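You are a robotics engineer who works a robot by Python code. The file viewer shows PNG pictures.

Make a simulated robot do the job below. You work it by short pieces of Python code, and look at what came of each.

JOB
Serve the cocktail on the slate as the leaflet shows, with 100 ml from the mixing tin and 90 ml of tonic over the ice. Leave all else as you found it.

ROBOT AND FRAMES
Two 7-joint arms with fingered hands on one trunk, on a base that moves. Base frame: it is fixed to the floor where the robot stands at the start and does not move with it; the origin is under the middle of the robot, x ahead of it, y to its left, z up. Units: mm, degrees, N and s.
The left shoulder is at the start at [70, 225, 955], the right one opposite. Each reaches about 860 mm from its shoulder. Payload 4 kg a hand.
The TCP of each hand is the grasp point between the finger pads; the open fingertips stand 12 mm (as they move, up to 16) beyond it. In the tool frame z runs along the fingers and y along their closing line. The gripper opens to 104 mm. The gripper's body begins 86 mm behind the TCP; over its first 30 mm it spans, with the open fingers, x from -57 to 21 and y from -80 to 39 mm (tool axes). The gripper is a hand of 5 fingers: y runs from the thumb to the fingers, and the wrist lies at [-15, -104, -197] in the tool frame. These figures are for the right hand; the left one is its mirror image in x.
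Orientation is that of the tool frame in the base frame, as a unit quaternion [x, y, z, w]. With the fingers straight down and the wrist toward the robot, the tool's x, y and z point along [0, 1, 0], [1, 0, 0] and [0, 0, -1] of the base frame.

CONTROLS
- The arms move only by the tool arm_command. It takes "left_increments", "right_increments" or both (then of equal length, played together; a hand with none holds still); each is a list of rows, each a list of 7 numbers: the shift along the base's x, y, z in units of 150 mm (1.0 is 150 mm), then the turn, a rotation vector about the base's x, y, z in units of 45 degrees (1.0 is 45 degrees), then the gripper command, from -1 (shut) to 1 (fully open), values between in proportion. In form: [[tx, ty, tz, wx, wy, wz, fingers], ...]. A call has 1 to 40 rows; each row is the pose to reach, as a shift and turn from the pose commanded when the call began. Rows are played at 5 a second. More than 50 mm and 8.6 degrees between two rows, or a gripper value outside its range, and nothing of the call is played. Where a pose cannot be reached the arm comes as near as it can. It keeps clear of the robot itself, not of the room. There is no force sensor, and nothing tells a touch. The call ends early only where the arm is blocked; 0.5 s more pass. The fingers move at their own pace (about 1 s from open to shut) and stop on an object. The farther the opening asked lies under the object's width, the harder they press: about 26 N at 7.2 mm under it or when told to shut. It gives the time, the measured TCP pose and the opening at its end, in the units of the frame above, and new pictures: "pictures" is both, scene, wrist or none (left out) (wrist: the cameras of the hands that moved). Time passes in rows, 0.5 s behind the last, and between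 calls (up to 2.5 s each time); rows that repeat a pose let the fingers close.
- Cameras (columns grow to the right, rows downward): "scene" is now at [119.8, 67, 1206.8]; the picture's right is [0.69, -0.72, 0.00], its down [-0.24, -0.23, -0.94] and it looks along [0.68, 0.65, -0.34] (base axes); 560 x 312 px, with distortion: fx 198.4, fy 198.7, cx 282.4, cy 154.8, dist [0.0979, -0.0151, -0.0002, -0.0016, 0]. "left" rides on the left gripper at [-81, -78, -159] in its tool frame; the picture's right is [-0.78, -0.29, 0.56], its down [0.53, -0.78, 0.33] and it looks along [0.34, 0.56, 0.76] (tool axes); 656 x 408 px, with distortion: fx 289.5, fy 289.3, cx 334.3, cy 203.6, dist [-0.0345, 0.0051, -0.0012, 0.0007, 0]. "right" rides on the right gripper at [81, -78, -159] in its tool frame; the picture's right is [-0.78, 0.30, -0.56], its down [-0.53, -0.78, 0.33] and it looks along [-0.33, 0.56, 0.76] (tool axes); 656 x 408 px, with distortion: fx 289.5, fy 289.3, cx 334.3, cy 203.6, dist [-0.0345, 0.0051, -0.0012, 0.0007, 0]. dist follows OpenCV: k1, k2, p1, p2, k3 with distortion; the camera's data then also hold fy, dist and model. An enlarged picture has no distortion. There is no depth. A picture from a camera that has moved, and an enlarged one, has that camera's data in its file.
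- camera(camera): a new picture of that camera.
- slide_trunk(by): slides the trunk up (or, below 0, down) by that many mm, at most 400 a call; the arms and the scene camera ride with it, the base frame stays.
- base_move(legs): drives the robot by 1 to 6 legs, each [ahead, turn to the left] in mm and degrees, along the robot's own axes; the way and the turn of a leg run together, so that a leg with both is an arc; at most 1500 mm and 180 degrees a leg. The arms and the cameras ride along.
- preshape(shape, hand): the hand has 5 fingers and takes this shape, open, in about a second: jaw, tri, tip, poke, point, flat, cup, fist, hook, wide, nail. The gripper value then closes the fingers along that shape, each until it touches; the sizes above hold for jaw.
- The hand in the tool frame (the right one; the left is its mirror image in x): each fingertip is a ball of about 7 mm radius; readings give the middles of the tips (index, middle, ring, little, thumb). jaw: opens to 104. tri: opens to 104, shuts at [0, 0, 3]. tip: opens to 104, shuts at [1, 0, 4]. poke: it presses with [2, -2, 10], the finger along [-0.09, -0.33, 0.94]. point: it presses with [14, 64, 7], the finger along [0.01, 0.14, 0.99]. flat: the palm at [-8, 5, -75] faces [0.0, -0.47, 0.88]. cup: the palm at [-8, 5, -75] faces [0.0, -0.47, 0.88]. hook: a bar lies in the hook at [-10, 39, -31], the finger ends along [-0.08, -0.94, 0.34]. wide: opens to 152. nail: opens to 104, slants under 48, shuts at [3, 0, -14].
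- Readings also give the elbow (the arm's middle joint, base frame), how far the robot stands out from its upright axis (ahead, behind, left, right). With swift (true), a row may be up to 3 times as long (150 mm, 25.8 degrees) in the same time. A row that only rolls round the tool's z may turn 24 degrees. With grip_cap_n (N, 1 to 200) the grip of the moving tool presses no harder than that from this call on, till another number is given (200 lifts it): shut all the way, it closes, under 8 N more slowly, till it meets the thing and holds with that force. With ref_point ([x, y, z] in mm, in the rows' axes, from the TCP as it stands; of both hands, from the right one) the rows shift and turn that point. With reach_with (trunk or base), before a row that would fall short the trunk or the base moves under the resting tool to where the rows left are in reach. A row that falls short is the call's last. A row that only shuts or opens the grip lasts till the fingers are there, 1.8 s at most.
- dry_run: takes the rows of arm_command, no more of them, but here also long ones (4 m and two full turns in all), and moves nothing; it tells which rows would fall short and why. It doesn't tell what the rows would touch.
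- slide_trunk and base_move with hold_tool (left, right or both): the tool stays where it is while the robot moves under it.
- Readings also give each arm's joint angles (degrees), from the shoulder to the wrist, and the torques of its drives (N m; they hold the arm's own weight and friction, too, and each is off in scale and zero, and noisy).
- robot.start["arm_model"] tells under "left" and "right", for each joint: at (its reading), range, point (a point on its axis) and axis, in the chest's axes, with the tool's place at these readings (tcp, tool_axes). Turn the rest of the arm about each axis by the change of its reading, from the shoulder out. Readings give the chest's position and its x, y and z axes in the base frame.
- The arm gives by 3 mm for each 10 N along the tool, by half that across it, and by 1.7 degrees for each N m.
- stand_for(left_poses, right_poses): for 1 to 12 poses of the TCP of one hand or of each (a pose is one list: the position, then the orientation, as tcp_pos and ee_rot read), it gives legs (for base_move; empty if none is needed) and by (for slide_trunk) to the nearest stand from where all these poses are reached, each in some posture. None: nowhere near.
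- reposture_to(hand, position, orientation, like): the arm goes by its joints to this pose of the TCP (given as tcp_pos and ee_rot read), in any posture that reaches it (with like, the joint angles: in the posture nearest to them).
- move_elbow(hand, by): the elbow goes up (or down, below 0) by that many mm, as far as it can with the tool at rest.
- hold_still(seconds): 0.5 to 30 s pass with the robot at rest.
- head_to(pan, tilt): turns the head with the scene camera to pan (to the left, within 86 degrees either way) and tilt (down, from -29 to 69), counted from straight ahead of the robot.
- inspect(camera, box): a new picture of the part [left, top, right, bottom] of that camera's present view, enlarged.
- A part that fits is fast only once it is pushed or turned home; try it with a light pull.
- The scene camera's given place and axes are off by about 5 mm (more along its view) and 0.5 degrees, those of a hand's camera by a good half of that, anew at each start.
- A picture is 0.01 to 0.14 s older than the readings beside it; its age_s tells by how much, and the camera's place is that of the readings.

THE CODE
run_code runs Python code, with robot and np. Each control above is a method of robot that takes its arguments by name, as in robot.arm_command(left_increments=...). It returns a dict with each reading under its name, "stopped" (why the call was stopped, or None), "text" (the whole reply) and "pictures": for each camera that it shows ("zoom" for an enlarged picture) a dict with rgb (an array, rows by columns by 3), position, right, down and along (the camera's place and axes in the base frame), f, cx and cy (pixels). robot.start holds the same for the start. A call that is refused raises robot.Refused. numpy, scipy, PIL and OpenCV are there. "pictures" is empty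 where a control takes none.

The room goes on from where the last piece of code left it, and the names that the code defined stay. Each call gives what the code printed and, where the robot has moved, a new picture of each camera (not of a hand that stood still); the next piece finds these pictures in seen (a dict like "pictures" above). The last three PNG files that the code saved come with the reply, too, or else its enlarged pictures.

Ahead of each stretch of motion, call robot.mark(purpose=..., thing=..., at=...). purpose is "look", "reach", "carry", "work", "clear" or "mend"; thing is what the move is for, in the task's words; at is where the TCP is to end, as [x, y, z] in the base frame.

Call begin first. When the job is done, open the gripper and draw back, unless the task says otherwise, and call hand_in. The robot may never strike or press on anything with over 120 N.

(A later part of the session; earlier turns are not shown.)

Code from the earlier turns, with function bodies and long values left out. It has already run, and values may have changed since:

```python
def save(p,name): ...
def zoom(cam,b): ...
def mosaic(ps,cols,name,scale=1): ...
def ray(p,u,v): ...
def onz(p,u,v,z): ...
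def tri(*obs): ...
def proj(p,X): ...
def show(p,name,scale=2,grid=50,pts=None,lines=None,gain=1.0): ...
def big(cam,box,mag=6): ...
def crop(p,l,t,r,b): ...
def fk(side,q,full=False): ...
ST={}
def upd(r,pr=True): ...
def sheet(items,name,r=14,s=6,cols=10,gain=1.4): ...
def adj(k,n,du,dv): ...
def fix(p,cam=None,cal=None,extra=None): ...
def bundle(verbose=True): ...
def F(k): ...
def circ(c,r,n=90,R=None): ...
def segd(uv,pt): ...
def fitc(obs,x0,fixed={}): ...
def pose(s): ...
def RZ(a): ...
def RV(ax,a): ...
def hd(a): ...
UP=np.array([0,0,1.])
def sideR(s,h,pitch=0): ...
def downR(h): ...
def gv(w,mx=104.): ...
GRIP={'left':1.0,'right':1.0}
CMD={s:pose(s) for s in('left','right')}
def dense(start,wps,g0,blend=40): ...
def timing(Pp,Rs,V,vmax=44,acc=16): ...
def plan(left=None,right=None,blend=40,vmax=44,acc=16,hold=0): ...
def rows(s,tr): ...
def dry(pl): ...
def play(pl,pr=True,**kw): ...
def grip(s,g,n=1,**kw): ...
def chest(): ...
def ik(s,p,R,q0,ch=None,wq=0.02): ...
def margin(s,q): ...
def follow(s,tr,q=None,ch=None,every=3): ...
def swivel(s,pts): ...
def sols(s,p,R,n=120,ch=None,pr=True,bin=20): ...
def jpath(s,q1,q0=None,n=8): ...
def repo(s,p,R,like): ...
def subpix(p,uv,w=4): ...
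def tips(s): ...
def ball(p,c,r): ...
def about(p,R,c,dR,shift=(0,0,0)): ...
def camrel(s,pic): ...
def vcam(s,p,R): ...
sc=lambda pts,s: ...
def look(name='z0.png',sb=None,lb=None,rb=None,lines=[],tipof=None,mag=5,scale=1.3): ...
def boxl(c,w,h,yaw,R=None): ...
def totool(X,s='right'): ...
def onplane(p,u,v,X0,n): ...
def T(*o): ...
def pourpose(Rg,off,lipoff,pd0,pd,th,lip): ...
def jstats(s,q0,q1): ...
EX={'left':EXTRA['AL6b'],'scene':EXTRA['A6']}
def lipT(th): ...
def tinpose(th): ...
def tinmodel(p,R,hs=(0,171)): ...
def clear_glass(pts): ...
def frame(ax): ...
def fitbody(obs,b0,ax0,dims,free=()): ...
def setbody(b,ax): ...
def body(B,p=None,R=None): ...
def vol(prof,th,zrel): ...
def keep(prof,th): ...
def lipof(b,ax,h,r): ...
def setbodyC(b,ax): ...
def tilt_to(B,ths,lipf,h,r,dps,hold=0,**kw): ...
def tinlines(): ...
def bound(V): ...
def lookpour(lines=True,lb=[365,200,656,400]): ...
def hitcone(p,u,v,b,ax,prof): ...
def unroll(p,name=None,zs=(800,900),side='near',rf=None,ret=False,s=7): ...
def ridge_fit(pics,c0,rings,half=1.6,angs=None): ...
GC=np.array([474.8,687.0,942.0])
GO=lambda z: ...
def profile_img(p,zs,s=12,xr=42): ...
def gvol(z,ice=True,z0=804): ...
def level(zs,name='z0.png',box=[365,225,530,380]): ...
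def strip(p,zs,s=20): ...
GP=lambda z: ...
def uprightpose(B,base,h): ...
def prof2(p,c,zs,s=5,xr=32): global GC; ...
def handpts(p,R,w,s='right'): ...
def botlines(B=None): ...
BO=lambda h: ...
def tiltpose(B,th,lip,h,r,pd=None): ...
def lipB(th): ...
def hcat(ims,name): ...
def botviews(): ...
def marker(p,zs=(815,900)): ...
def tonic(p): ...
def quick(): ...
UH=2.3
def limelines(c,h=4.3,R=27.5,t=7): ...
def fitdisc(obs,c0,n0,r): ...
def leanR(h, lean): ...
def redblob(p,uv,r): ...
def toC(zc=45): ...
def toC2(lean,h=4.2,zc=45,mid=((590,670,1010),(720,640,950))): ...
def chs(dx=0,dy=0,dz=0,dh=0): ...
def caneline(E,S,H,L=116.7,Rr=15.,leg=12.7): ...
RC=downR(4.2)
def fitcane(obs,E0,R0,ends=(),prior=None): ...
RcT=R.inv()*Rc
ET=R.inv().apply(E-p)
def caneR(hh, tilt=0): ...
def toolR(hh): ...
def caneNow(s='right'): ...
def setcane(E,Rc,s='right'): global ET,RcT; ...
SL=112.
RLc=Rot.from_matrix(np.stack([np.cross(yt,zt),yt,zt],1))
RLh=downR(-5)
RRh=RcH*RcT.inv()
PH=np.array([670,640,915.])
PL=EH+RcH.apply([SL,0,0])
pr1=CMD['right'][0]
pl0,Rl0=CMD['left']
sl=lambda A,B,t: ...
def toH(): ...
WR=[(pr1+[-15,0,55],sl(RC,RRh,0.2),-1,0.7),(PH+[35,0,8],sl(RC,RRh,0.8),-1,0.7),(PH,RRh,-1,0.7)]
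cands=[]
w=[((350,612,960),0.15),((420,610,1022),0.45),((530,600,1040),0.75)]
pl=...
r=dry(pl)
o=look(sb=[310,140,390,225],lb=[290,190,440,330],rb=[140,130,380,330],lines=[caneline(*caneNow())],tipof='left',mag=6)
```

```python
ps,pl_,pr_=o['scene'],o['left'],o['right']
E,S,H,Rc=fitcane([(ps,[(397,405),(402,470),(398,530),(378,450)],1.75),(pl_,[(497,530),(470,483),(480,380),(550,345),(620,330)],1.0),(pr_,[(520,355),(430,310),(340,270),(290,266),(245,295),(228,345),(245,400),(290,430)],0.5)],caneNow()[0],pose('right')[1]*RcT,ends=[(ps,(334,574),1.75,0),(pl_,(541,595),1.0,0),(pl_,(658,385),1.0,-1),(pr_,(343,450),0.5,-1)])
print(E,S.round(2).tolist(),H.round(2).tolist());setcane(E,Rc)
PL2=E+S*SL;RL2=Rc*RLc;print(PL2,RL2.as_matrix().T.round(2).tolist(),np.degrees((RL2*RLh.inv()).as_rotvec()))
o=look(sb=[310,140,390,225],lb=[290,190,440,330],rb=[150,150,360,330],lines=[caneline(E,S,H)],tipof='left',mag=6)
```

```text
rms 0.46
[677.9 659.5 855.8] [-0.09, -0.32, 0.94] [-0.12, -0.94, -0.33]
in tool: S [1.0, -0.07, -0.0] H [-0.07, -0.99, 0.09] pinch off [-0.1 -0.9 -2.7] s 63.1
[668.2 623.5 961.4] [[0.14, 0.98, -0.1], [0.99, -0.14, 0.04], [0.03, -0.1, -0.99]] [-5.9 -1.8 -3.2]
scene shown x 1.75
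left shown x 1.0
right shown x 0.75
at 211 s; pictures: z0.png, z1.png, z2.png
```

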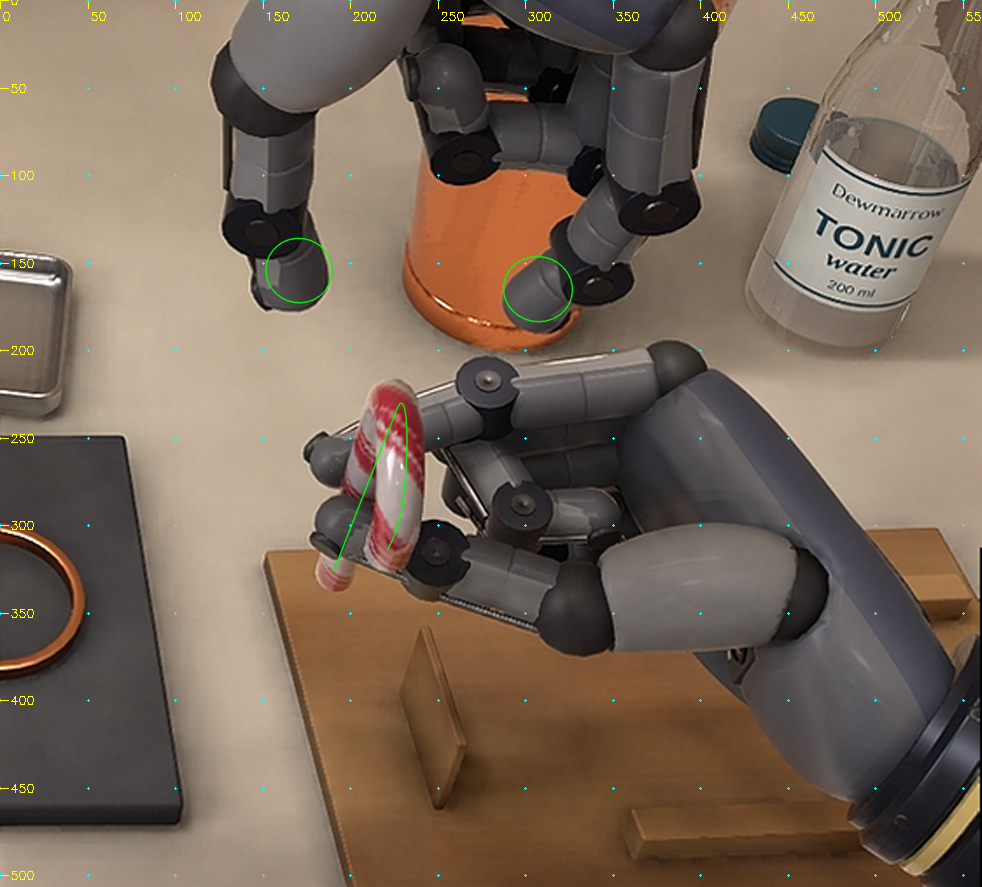

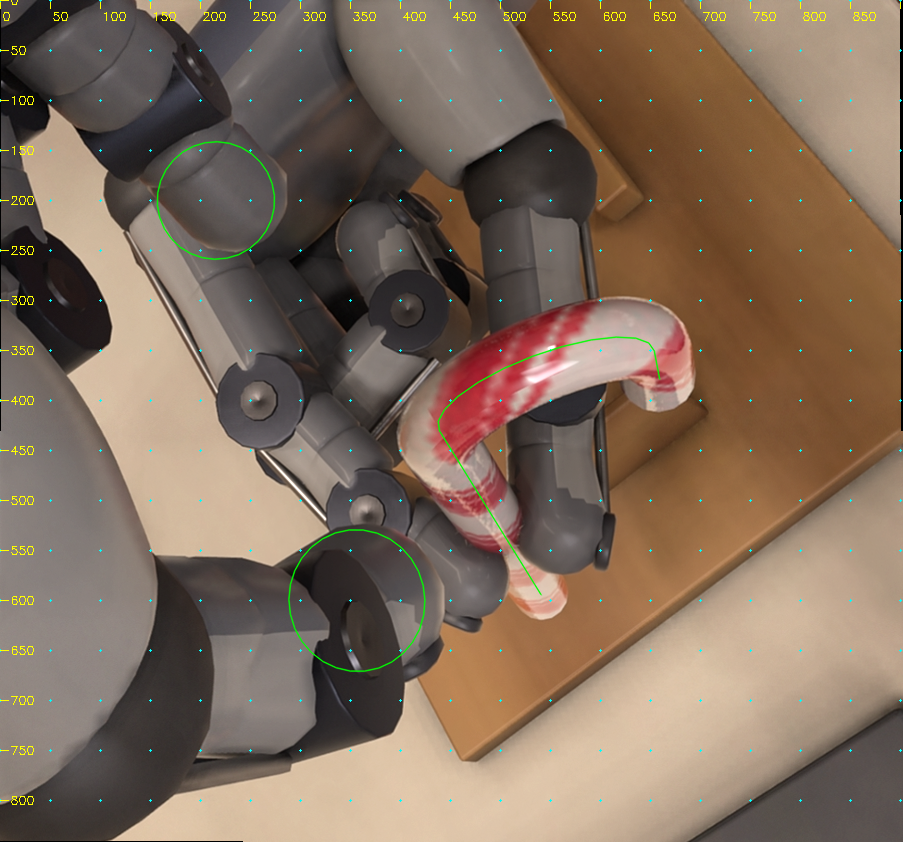

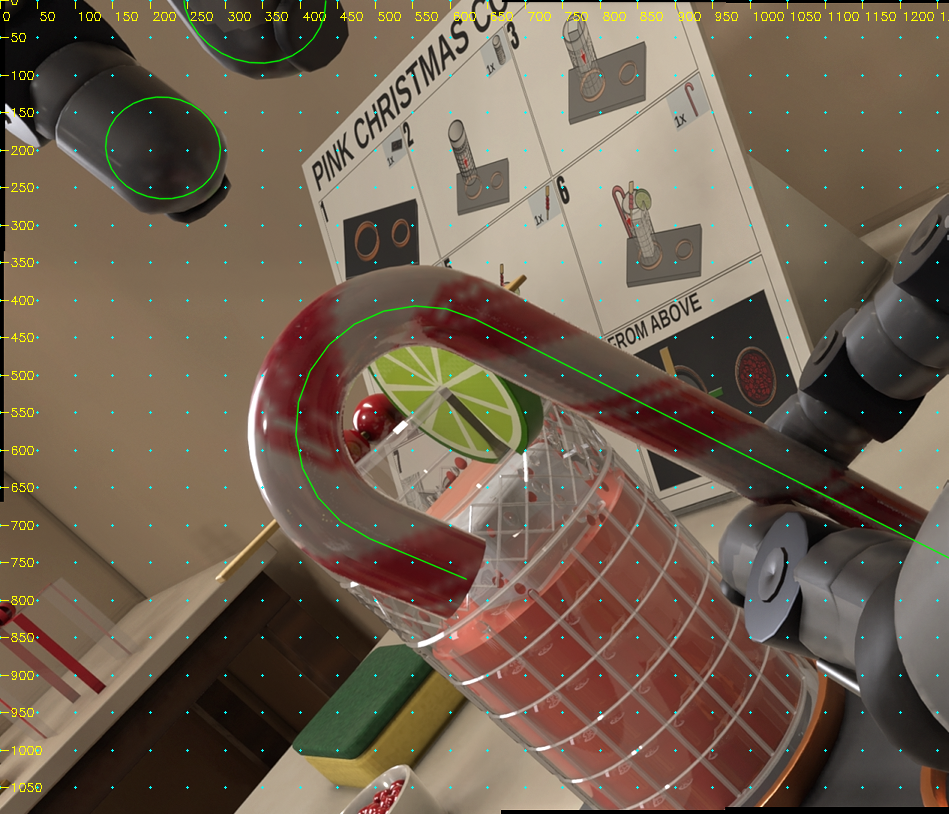

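```python
zt2=RL2.apply([0,0,1]);PLg=PL2-2.5*zt2
robot.mark(purpose='reach',thing='candy cane',at=[float(a) for a in PLg])
pl=plan(left=[(PLg-28*zt2,RL2,gv(32),0.6),(PLg,RL2,gv(28),0.45)],blend=12);r=dry(pl)
if 'every row' in r['text']: play(pl)
print(ST['left_fingertips'],ST['right_gripper_width'])
o=look(sb=[310,150,380,215],lb=[270,190,420,330],rb=[150,150,360,330],lines=[caneline(*caneNow())],tipof='left',mag=6)
```

```text
{'left': 4} every row is in reach
left fingertips at the last pose, as now bent (base frame): [[693.0, 620.0, 961.0], [665.0, 638.0, 1010.0], [663.0, 655.0, 1016.0], [664.0, 667.0, 1022.0], [643.0, 627.0, 960.0]]
left t 212.4 tcp [668.  623.8 963.7] err [-0.1  0.1 -0.2] rot err [-0.2  0.1  0.1] w 24.7 q [104.1, 7.8, -102.4, 81.0, 134.3, -52.1, -38.9] el [281.2, 545.6, 1193.3]
[[0.0, 20.3, 3.6], [9.0, -3.4, -47.3], [24.5, -7.2, -54.6], [35.7, -8.1, -61.4], [0.4, -22.0, 3.3]] 3.9
scene shown x 2.0
left shown x 1.0
right shown x 0.75
at 212 s; pictures: scene, left, z0.png, z1.png, z2.png
```

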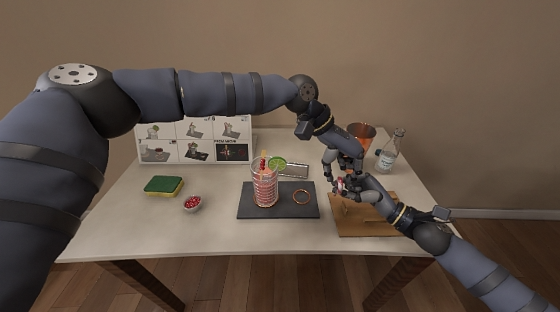

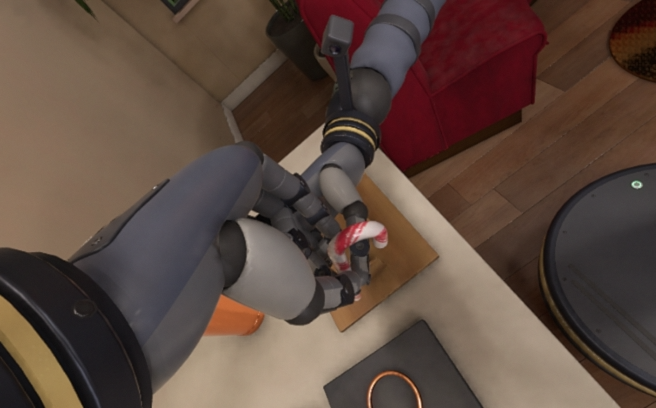

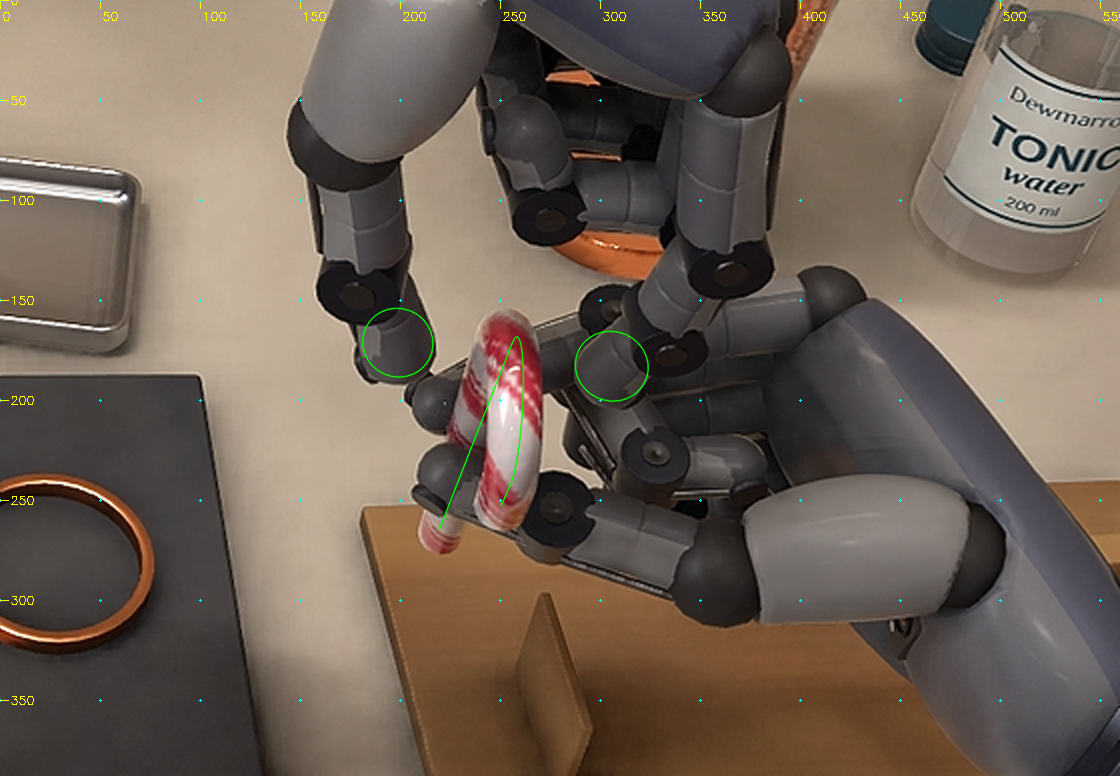

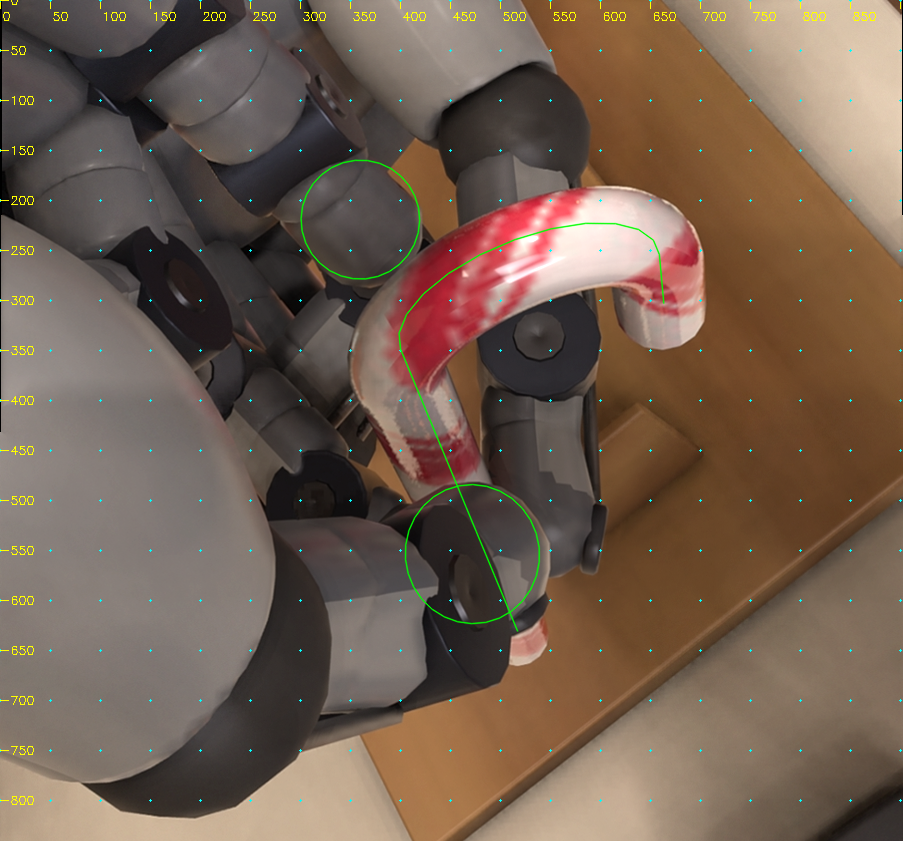

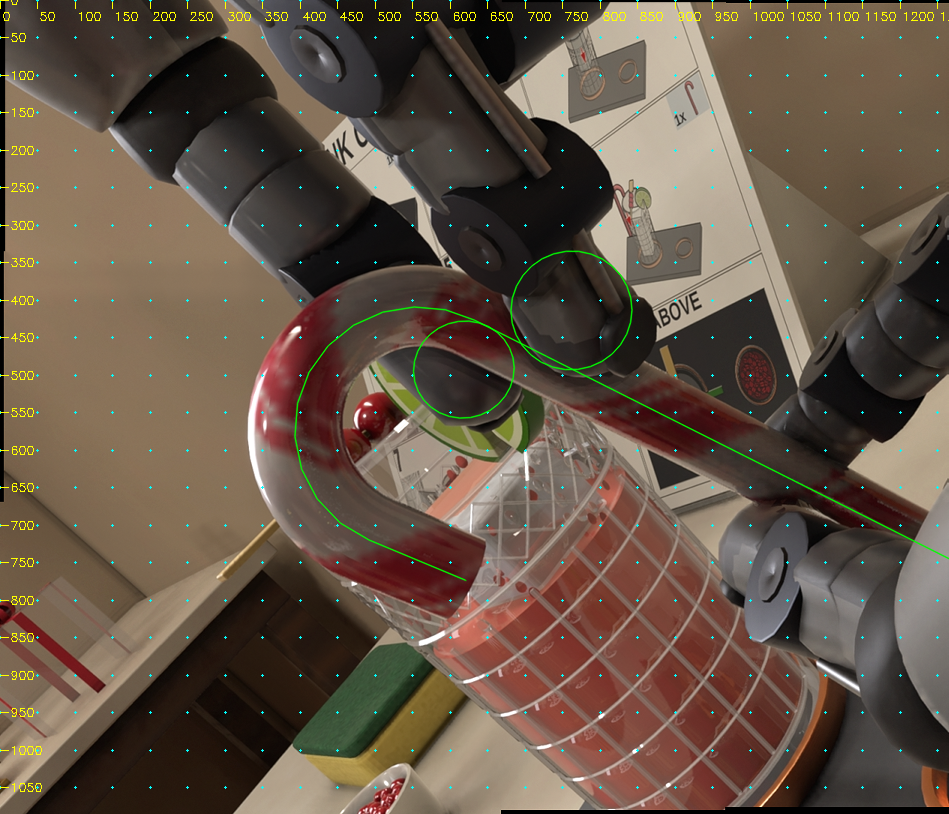

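```python
grip('left',-1,1,grip_cap_n=7)
print(ST['right_gripper_width'])
o=look(sb=[310,150,380,215],lb=[270,190,420,330],rb=[150,150,360,330],lines=[caneline(*caneNow())],tipof='left',mag=6)
```

```text
left t 213.9 tcp [668.2 623.5 964. ] err [ 0.1 -0.2  0.1] rot err [-0.1  0.3  0.1] w 3.2 q [104.2, 7.8, -102.4, 81.1, 134.3, -52.1, -38.9] el [281.2, 545.6, 1193.3]
tips [[-1.1, 7.9, 4.6], [8.5, -3.2, -52.4], [25.8, -6.7, -60.1], [36.1, -7.6, -66.6], [0.4, -11.1, 3.3]]
4.3
scene shown x 2.0
left shown x 1.0
right shown x 0.75
at 214 s; pictures: scene, left, z0.png, z1.png, z2.png
```

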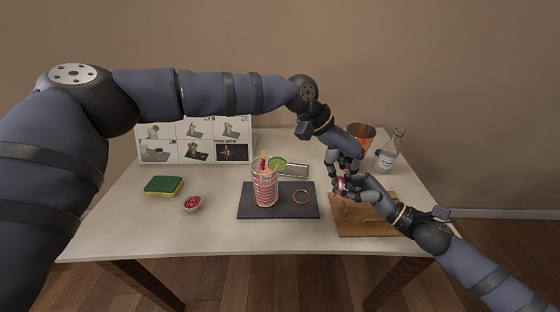

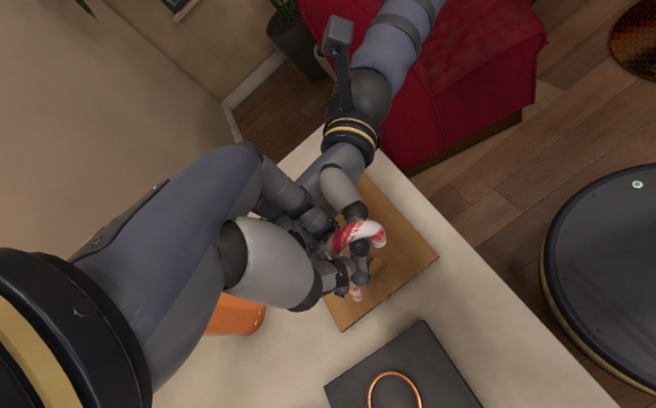

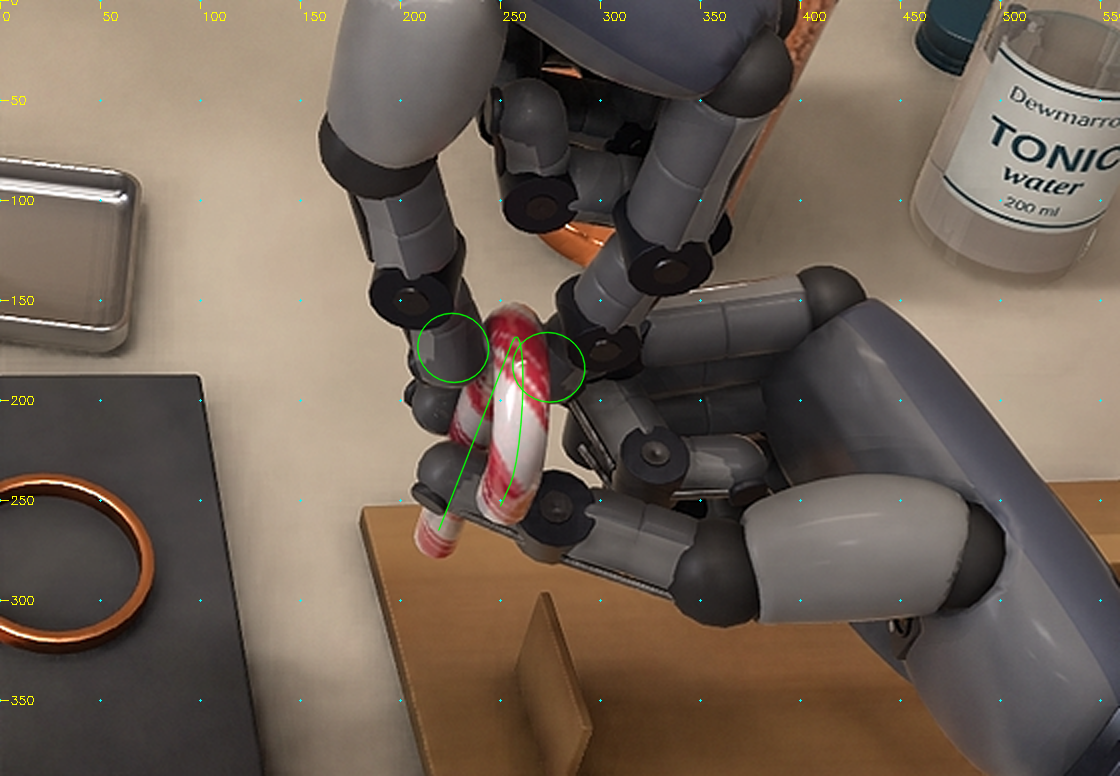

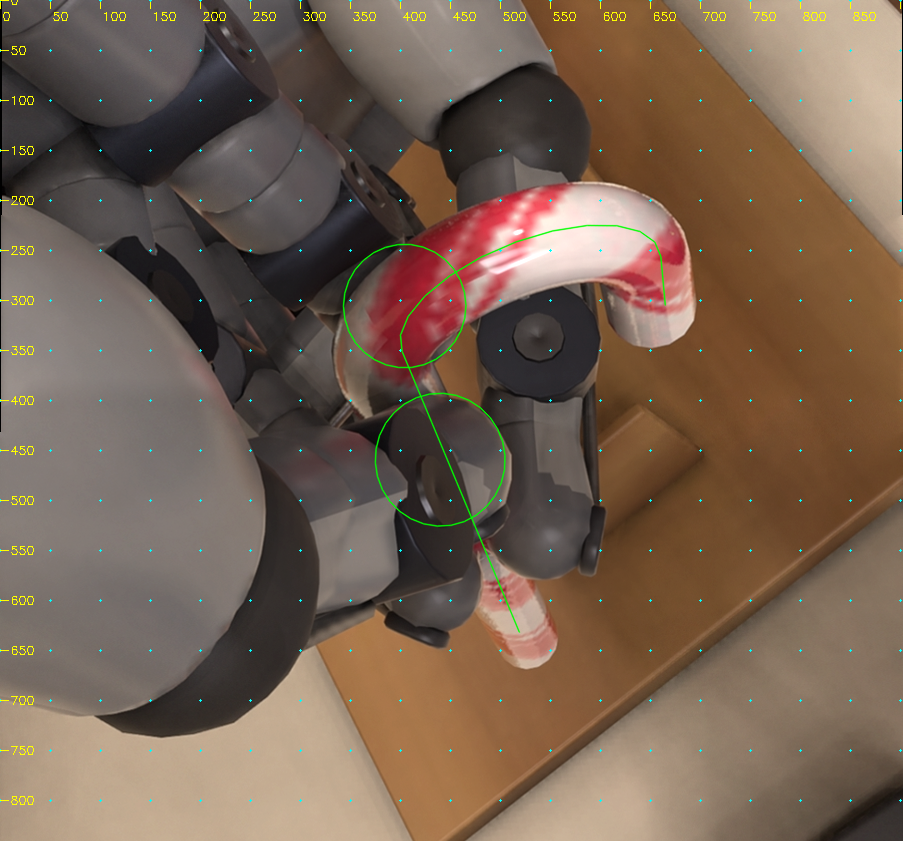

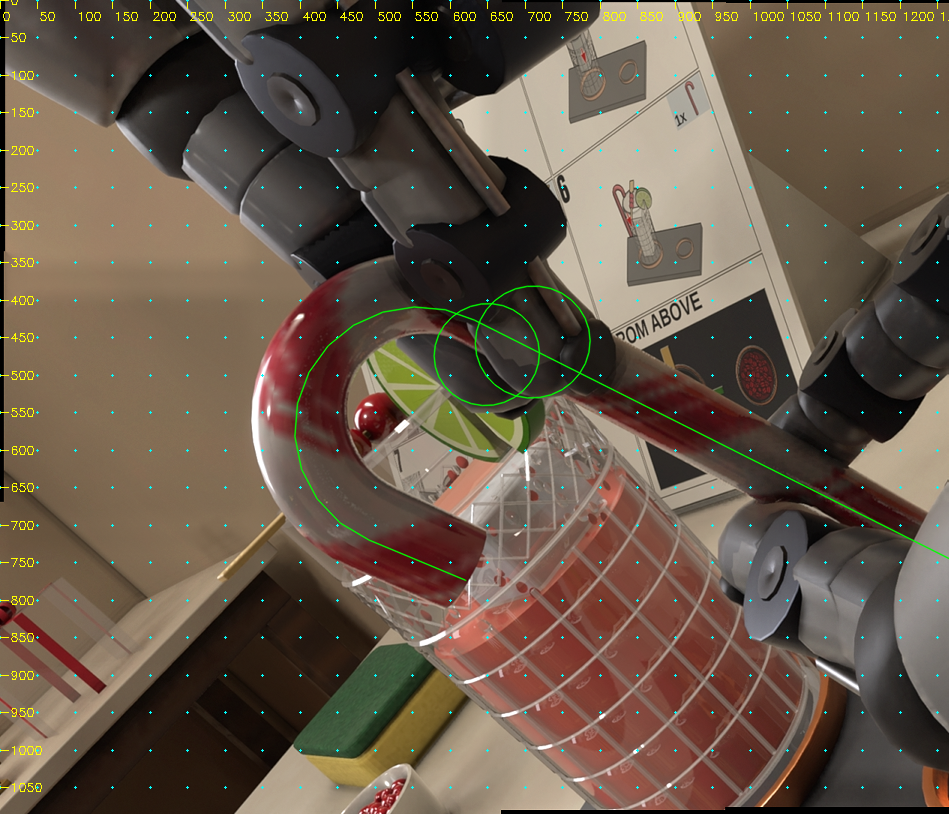

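```python
ps,pl_,pr_=o['scene'],o['left'],o['right']
E,S,H,Rc=fitcane([(ps,[(516,330),(521,420),(512,490),(472,420)],2.0),(pl_,[(503,580),(420,298),(500,245),(590,222)],1.0),(pr_,[(800,480),(700,424),(620,385),(400,298),(330,330),(298,410),(325,510),(400,560)],0.75)],caneNow()[0],pose('right')[1]*RcT,ends=[(ps,(436,540),2.0,0),(pl_,(529,640),1.0,0),(pl_,(651,305),1.0,-1),(pr_,(470,568),0.75,-1)])
print(E,S.round(2).tolist(),H.round(2).tolist());setcane(E,Rc)
tl=tips('left')[[0,4]];print('left tips in cane frame',Rc.inv().apply(tl-E))
print('right tips in cane frame',Rc.inv().apply(tips('right')[[0,4]]-E))
o=look(sb=[330,160,360,200],lb=[310,215,380,285],rb=[215,185,305,265],lines=[caneline(E,S,H)],tipof='left',mag=6)
for k,n in(('scene','z0.png'),('left','z1.png'),('right','z2.png')): show(o[k],n,2,50,lines=[caneline(E,S,H)],gain=2.0)
```

```text
rms 0.6
[676.3 658.  855.5] [-0.08, -0.3, 0.95] [-0.08, -0.95, -0.31]
in tool: S [1.0, -0.05, -0.01] H [-0.05, -1.0, 0.06] pinch off [-0.1 -0.8 -1.9] s 63.0
left tips in cane frame [[110.4   3.1   8.6]
 [110.9   0.5 -10.3]]
right tips in cane frame [[64.1 -7.2 -5.9]
 [64.8  9.8 -4.1]]
scene shown x 2.0
left shown x 1.75
right shown x 1.75
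at 214 s; pictures: z0.png, z1.png, z2.png
```

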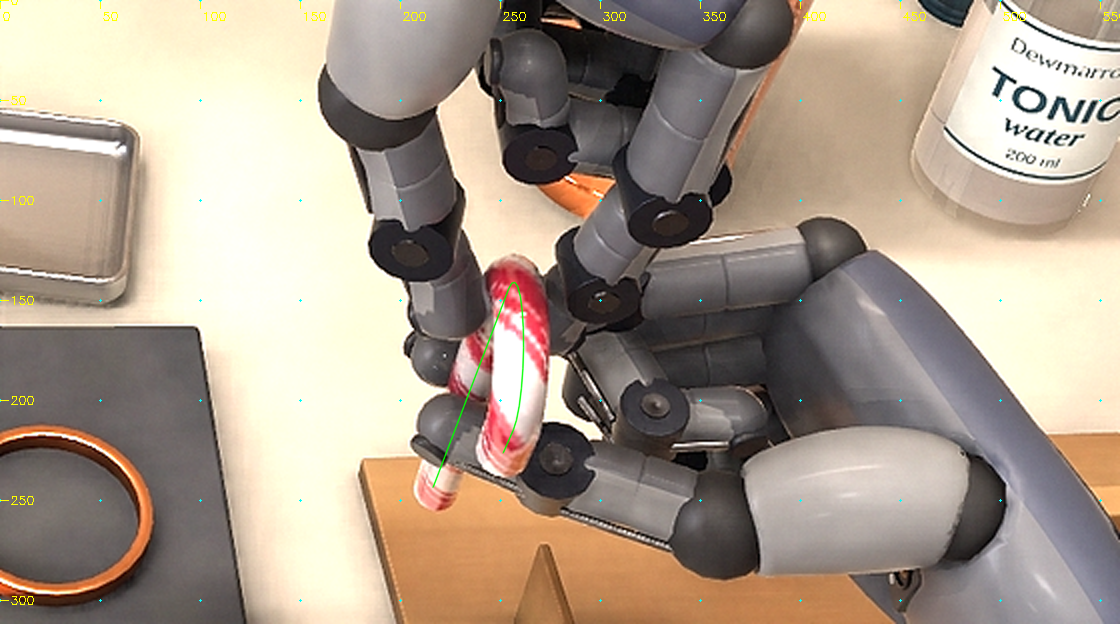

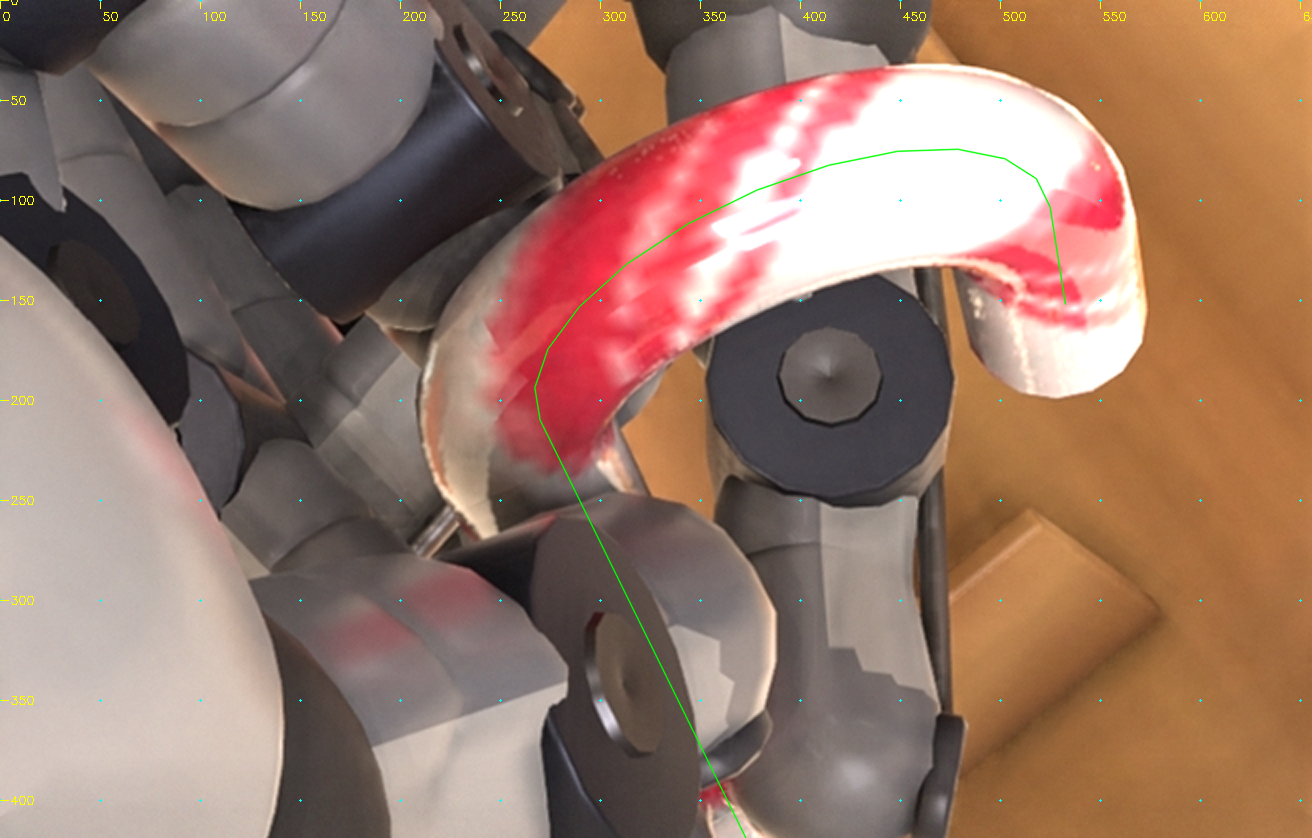

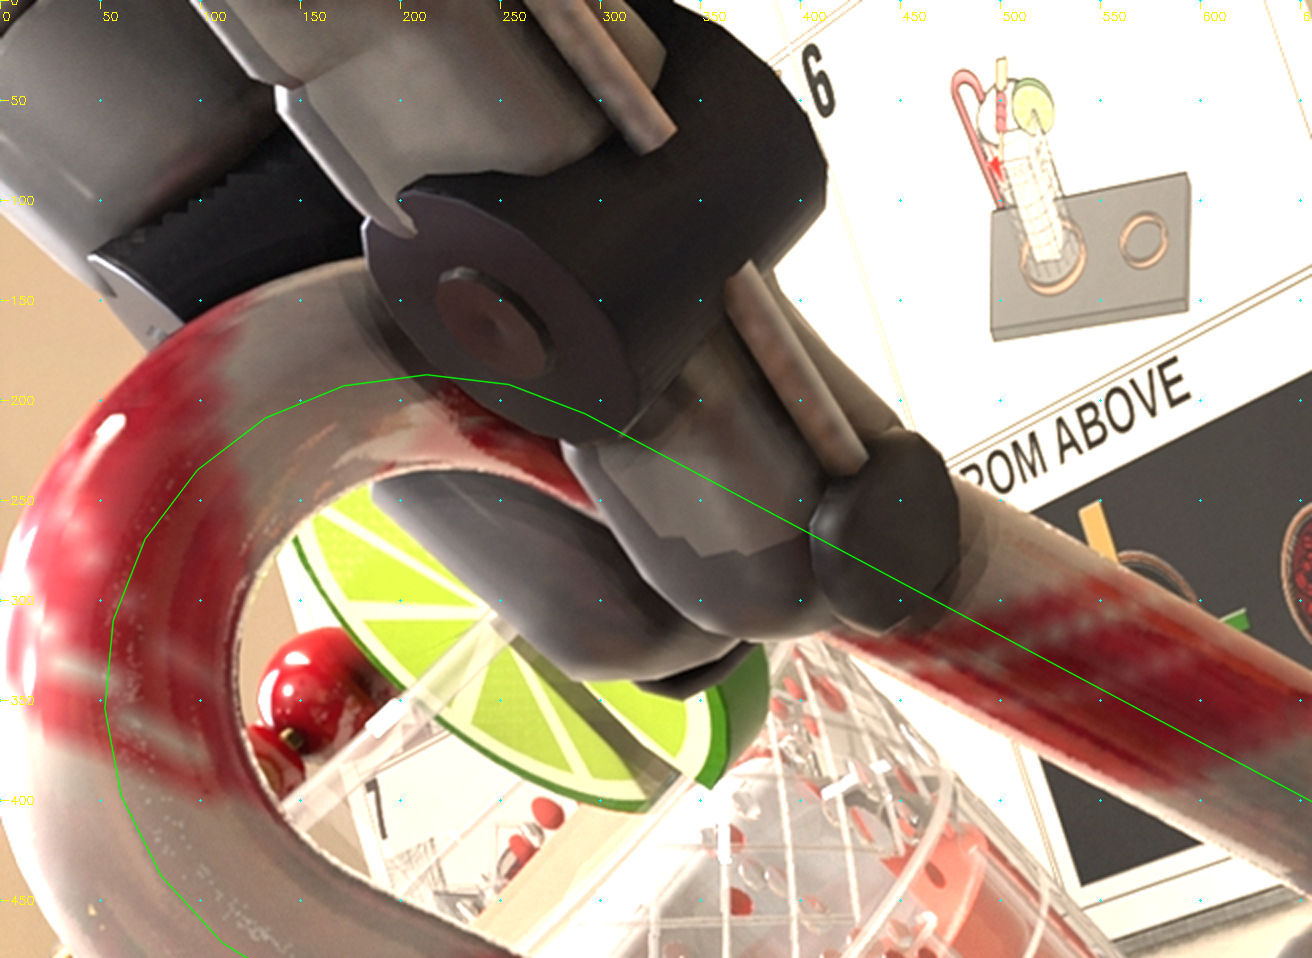

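```python
ref=big('left',[270,190,420,330],6)
robot.mark(purpose='clear',thing='candy cane',at=[float(a) for a in CMD['right'][0]])
grip('right',gv(24),3)
print(ST['left_gripper_width'],ST['left_fingertips'])
o=look(sb=[310,150,380,215],lb=[270,190,420,330],rb=[150,150,360,330],lines=[caneline(E,S,H)],mag=6)
```

```text
right t 215.6 tcp [669.6 639.9 915.4] err [-0.4 -0.1  0.4] rot err [ 0.3 -0.1  0. ] w 24.8 q [-0.7, 51.1, -20.0, 113.9, -27.0, 19.4, 150.0] el [1017.7, 261.6, 903.1]
tips [[-0.2, 19.1, 4.2], [-8.9, -3.7, -47.4], [-24.5, -6.8, -55.3], [-36.6, -7.8, -61.3], [-0.1, -19.8, 3.1]]
2.5 [[-1.1, 7.9, 4.6], [8.6, -2.1, -58.6], [24.9, -3.8, -65.4], [37.3, -5.1, -70.9], [0.4, -11.1, 3.3]]
scene shown x 2.0
left shown x 1.0
right shown x 0.75
at 216 s; pictures: scene, right, z0.png, z1.png, z2.png
```

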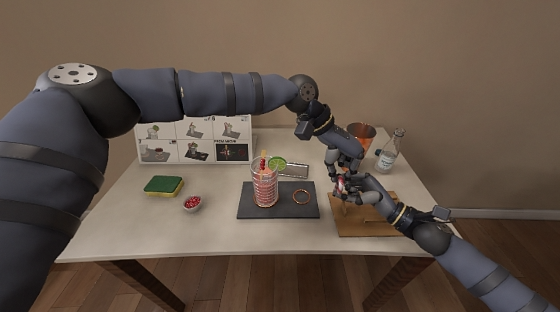

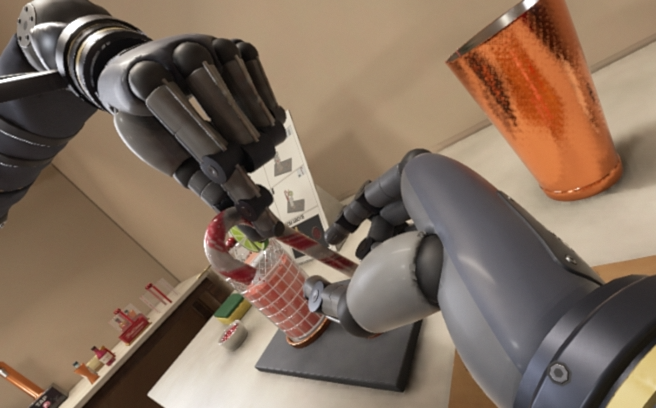

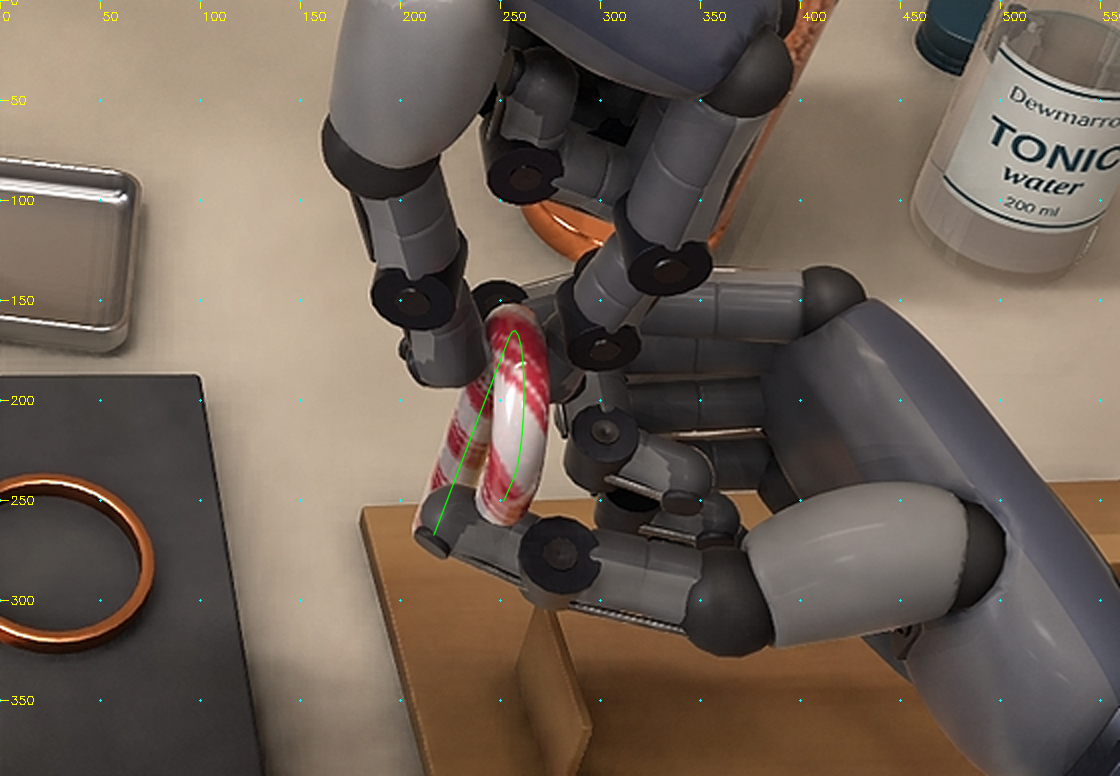

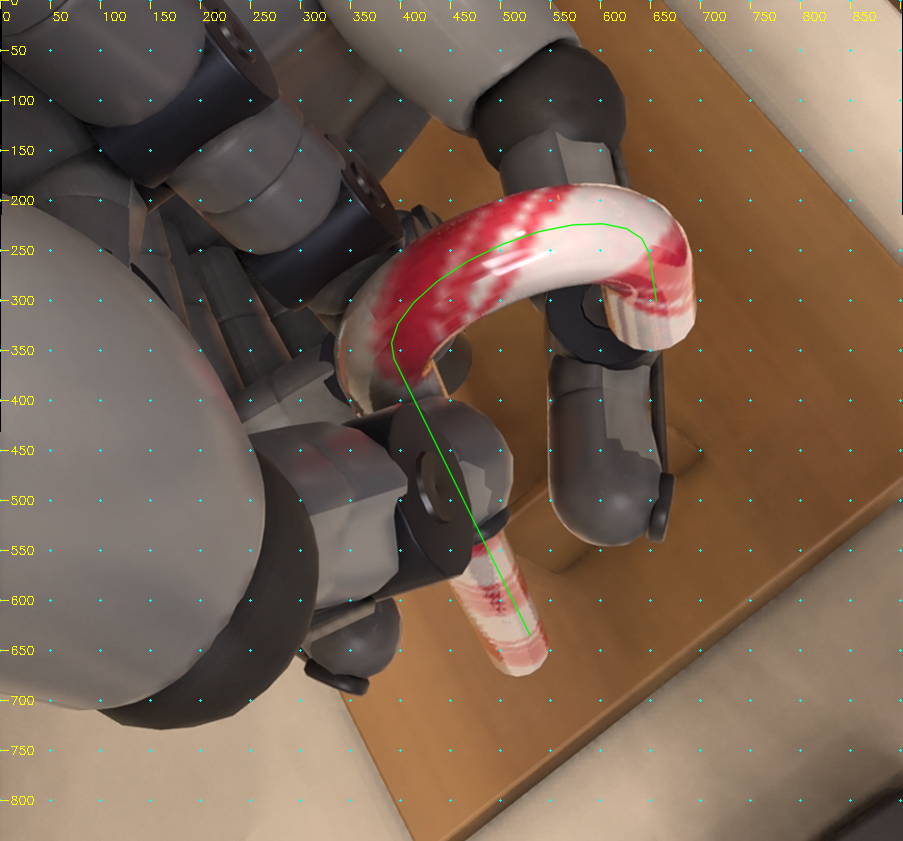

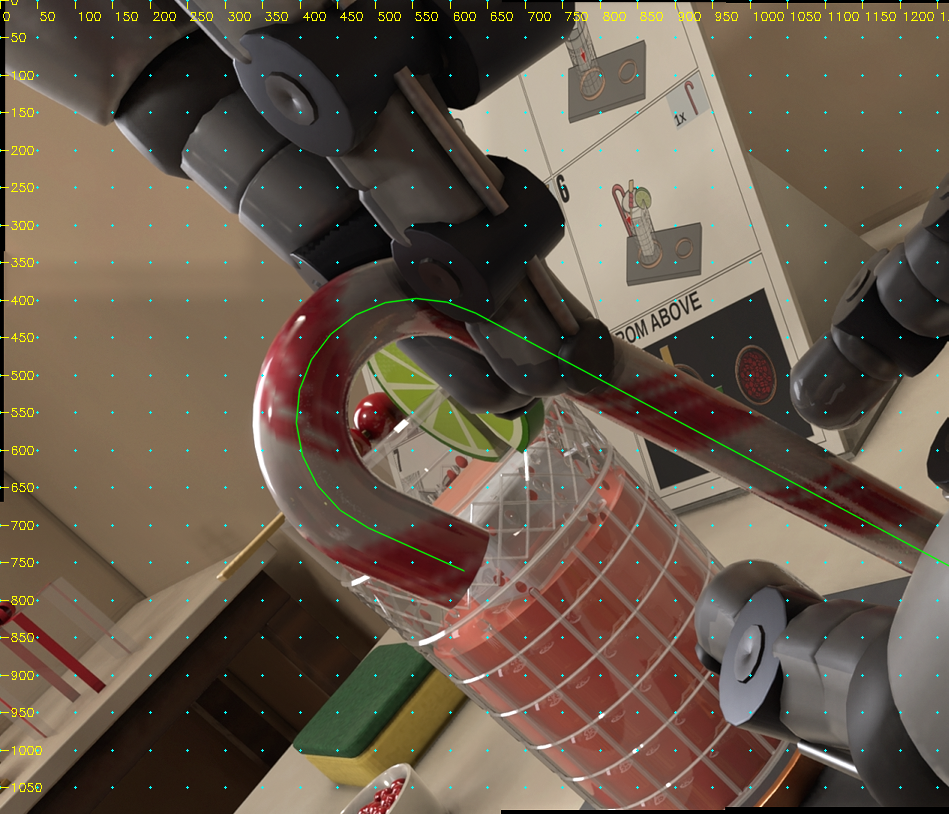

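```python
setcane(E,Rc,'left')
U=hd(UH);V=hd(UH+90);GC3=np.array([GC[0],GC[1],0.])
def hangpose(z,tilt,du=0,dv=0):
    Rw=caneR(UH,tilt);c=GC3+U*(-37.3+du)+V*dv+UP*z;E_=c-Rw.apply([116.7,15,0]);Rt=Rw*RcT.inv();return E_-Rt.apply(ET),Rt
Ph,Rh=hangpose(975,1.5,du=-1);print(Ph,Rh.as_matrix().T.round(2).tolist(),caneR(UH,5).as_matrix().T.round(2).tolist())
pL,RL=CMD['left'];pR,RR=CMD['right']
ROb=sideR('right',170,10)
def carry():
    return plan(left=[(pL+[-35,-3,4],None,-1,0.45),((550,578,985),sl(RL,Rh,0.3),-1,0.7),((440,585,990),sl(RL,Rh,0.7),-1,0.7),(Ph-U*30-V*20+UP*8,sl(RL,Rh,0.97),-1,0.6),(Ph,Rh,-1,0.4)],
      right=[(pR+[40,-2,0],None,gv(34),0.6),((830,570,935),ROb,1.0,0.8)],blend=25)
pl=carry();dry(pl)
for p,R,g in pl['left'][::2]:
    M=(R*RcT).as_matrix();c=caneline(p+R.apply(ET),M[:,0],M[:,1]);rr=np.hypot(c[:,0]-GC[0],c[:,1]-GC[1]);low=c[:,2]<955
    print(p,'bottom',c[0],'min r under rim',rr[low].min().round(1),'to pick tip',np.linalg.norm(c-[472,629,943],axis=1).min().round(0))
Pf,Rf=hangpose(933.5,4.5);dry({'left':pl['left']+[(Ph*0.5+Pf*0.5,Rf,-1),(Pf,Rf,-1)]})
```

```text
in tool: S [-0.41, 0.0, -0.91] H [-0.91, 0.04, 0.41] pinch off [-0.  -0.9  0. ] s 114.1
[421.6 685.7 972. ] [[-0.9, -0.0, -0.43], [-0.0, 1.0, 0.0], [0.43, 0.0, -0.9]] [[-0.09, -0.0, 1.0], [1.0, 0.04, 0.09], [-0.04, 1.0, 0.0]]
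{'left': 23, 'right': 23} every row is in reach
left fingertips at the last pose, as now bent (base frame): [[425.0, 694.0, 968.0], [389.0, 684.0, 1022.0], [371.0, 681.0, 1021.0], [358.0, 679.0, 1020.0], [423.0, 675.0, 969.0]]
right fingertips at the last pose, as now bent (base frame): [[829.0, 589.0, 934.0], [876.0, 558.0, 934.0], [887.0, 553.0, 920.0], [895.0, 550.0, 909.0], [824.0, 551.0, 934.0]]
[657.4 622.8 965.1] bottom [666.2 657.6 856.7] min r under rim 192.3 to pick tip 186.0
[618.9 613.5 970.8] bottom [626.  647.1 862. ] min r under rim 156.3 to pick tip 148.0
[588.6 597.9 977. ] bottom [592.3 628.6 867.2] min r under rim 131.2 to pick tip 119.0
[558.3 582.5 983.2] bottom [559.3 609.8 872.4] min r under rim 114.5 to pick tip 93.0
[528.1 579.4 986. ] bottom [527.1 602.7 874.3] min r under rim 99.2 to pick tip 68.0
[498.  581.3 987.4] bottom [495.8 600.3 874.9] min r under rim 89.2 to pick tip 47.0
[467.9 583.2 988.7] bottom [465.3 597.8 875.6] min r under rim 89.7 to pick tip 40.0
[439.8 589.2 989.3] bottom [437.7 599.3 875.7] min r under rim 95.2 to pick tip 49.0
[422.4 614.4 986.3] bottom [421.3 620.8 872.4] min r under rim 85.1 to pick tip 45.0
[405.9 642.  982.8] bottom [406.4 644.9 868.8] min r under rim 80.3 to pick tip 48.0
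[402.7 670.1 977.6] bottom [405.1 670.2 863.5] min r under rim 71.7 to pick tip 61.0
[421.6 685.7 972. ] bottom [424.6 685.  857.9] min r under rim 50.2 to pick tip 64.0
{'left': 25} every row is in reach
left fingertips at the last pose, as now bent (base frame): [[426.0, 694.0, 926.0], [388.0, 683.0, 978.0], [369.0, 681.0, 976.0], [356.0, 679.0, 975.0], [424.0, 675.0, 927.0]]
at 216 s; pictures: scene
```

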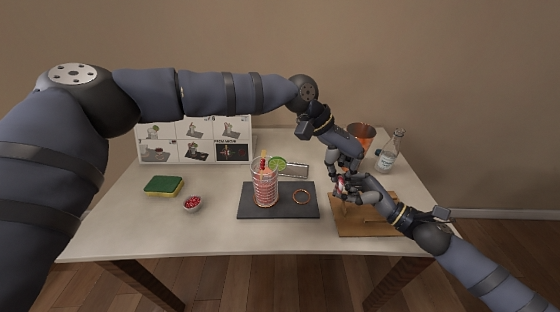

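```python
robot.mark(purpose='carry',thing='candy cane',at=[float(a) for a in Pf])
play(carry())
print(ST['left_fingertips'])
RIMc=circ([GC[0],GC[1],942],37.3)
o=look(sb=[225,135,305,215],lb=[270,170,480,340],rb=None,lines=[caneline(*caneNow('left')),RIMc],mag=5)
```

```text
left t 220.7 tcp [422.1 686.7 971.9] err [ 0.5  1.  -0.1] rot err [ 0.1  0.1 -0.2] w 3.6 q [119.7, 49.7, -120.1, 119.3, 69.9, -41.3, 88.6] el [67.8, 418.8, 1217.6]
right t 220.7 tcp [830.8 569.4 934.2] err [ 0.8 -0.6 -0.8] rot err [0.1 0.2 0.3] w 93.4 q [-60.0, 63.9, 38.1, 121.5, -15.1, 27.0, 159.9] el [1071.3, 140.1, 1034.0]
[[-0.9, 8.9, 3.9], [8.5, -2.8, -53.4], [24.7, -5.0, -61.4], [36.7, -7.1, -66.6], [0.4, -11.1, 3.3]]
scene shown x 1.75
left shown x 1.0
at 223 s; pictures: scene, right, left, z0.png, z1.png
```

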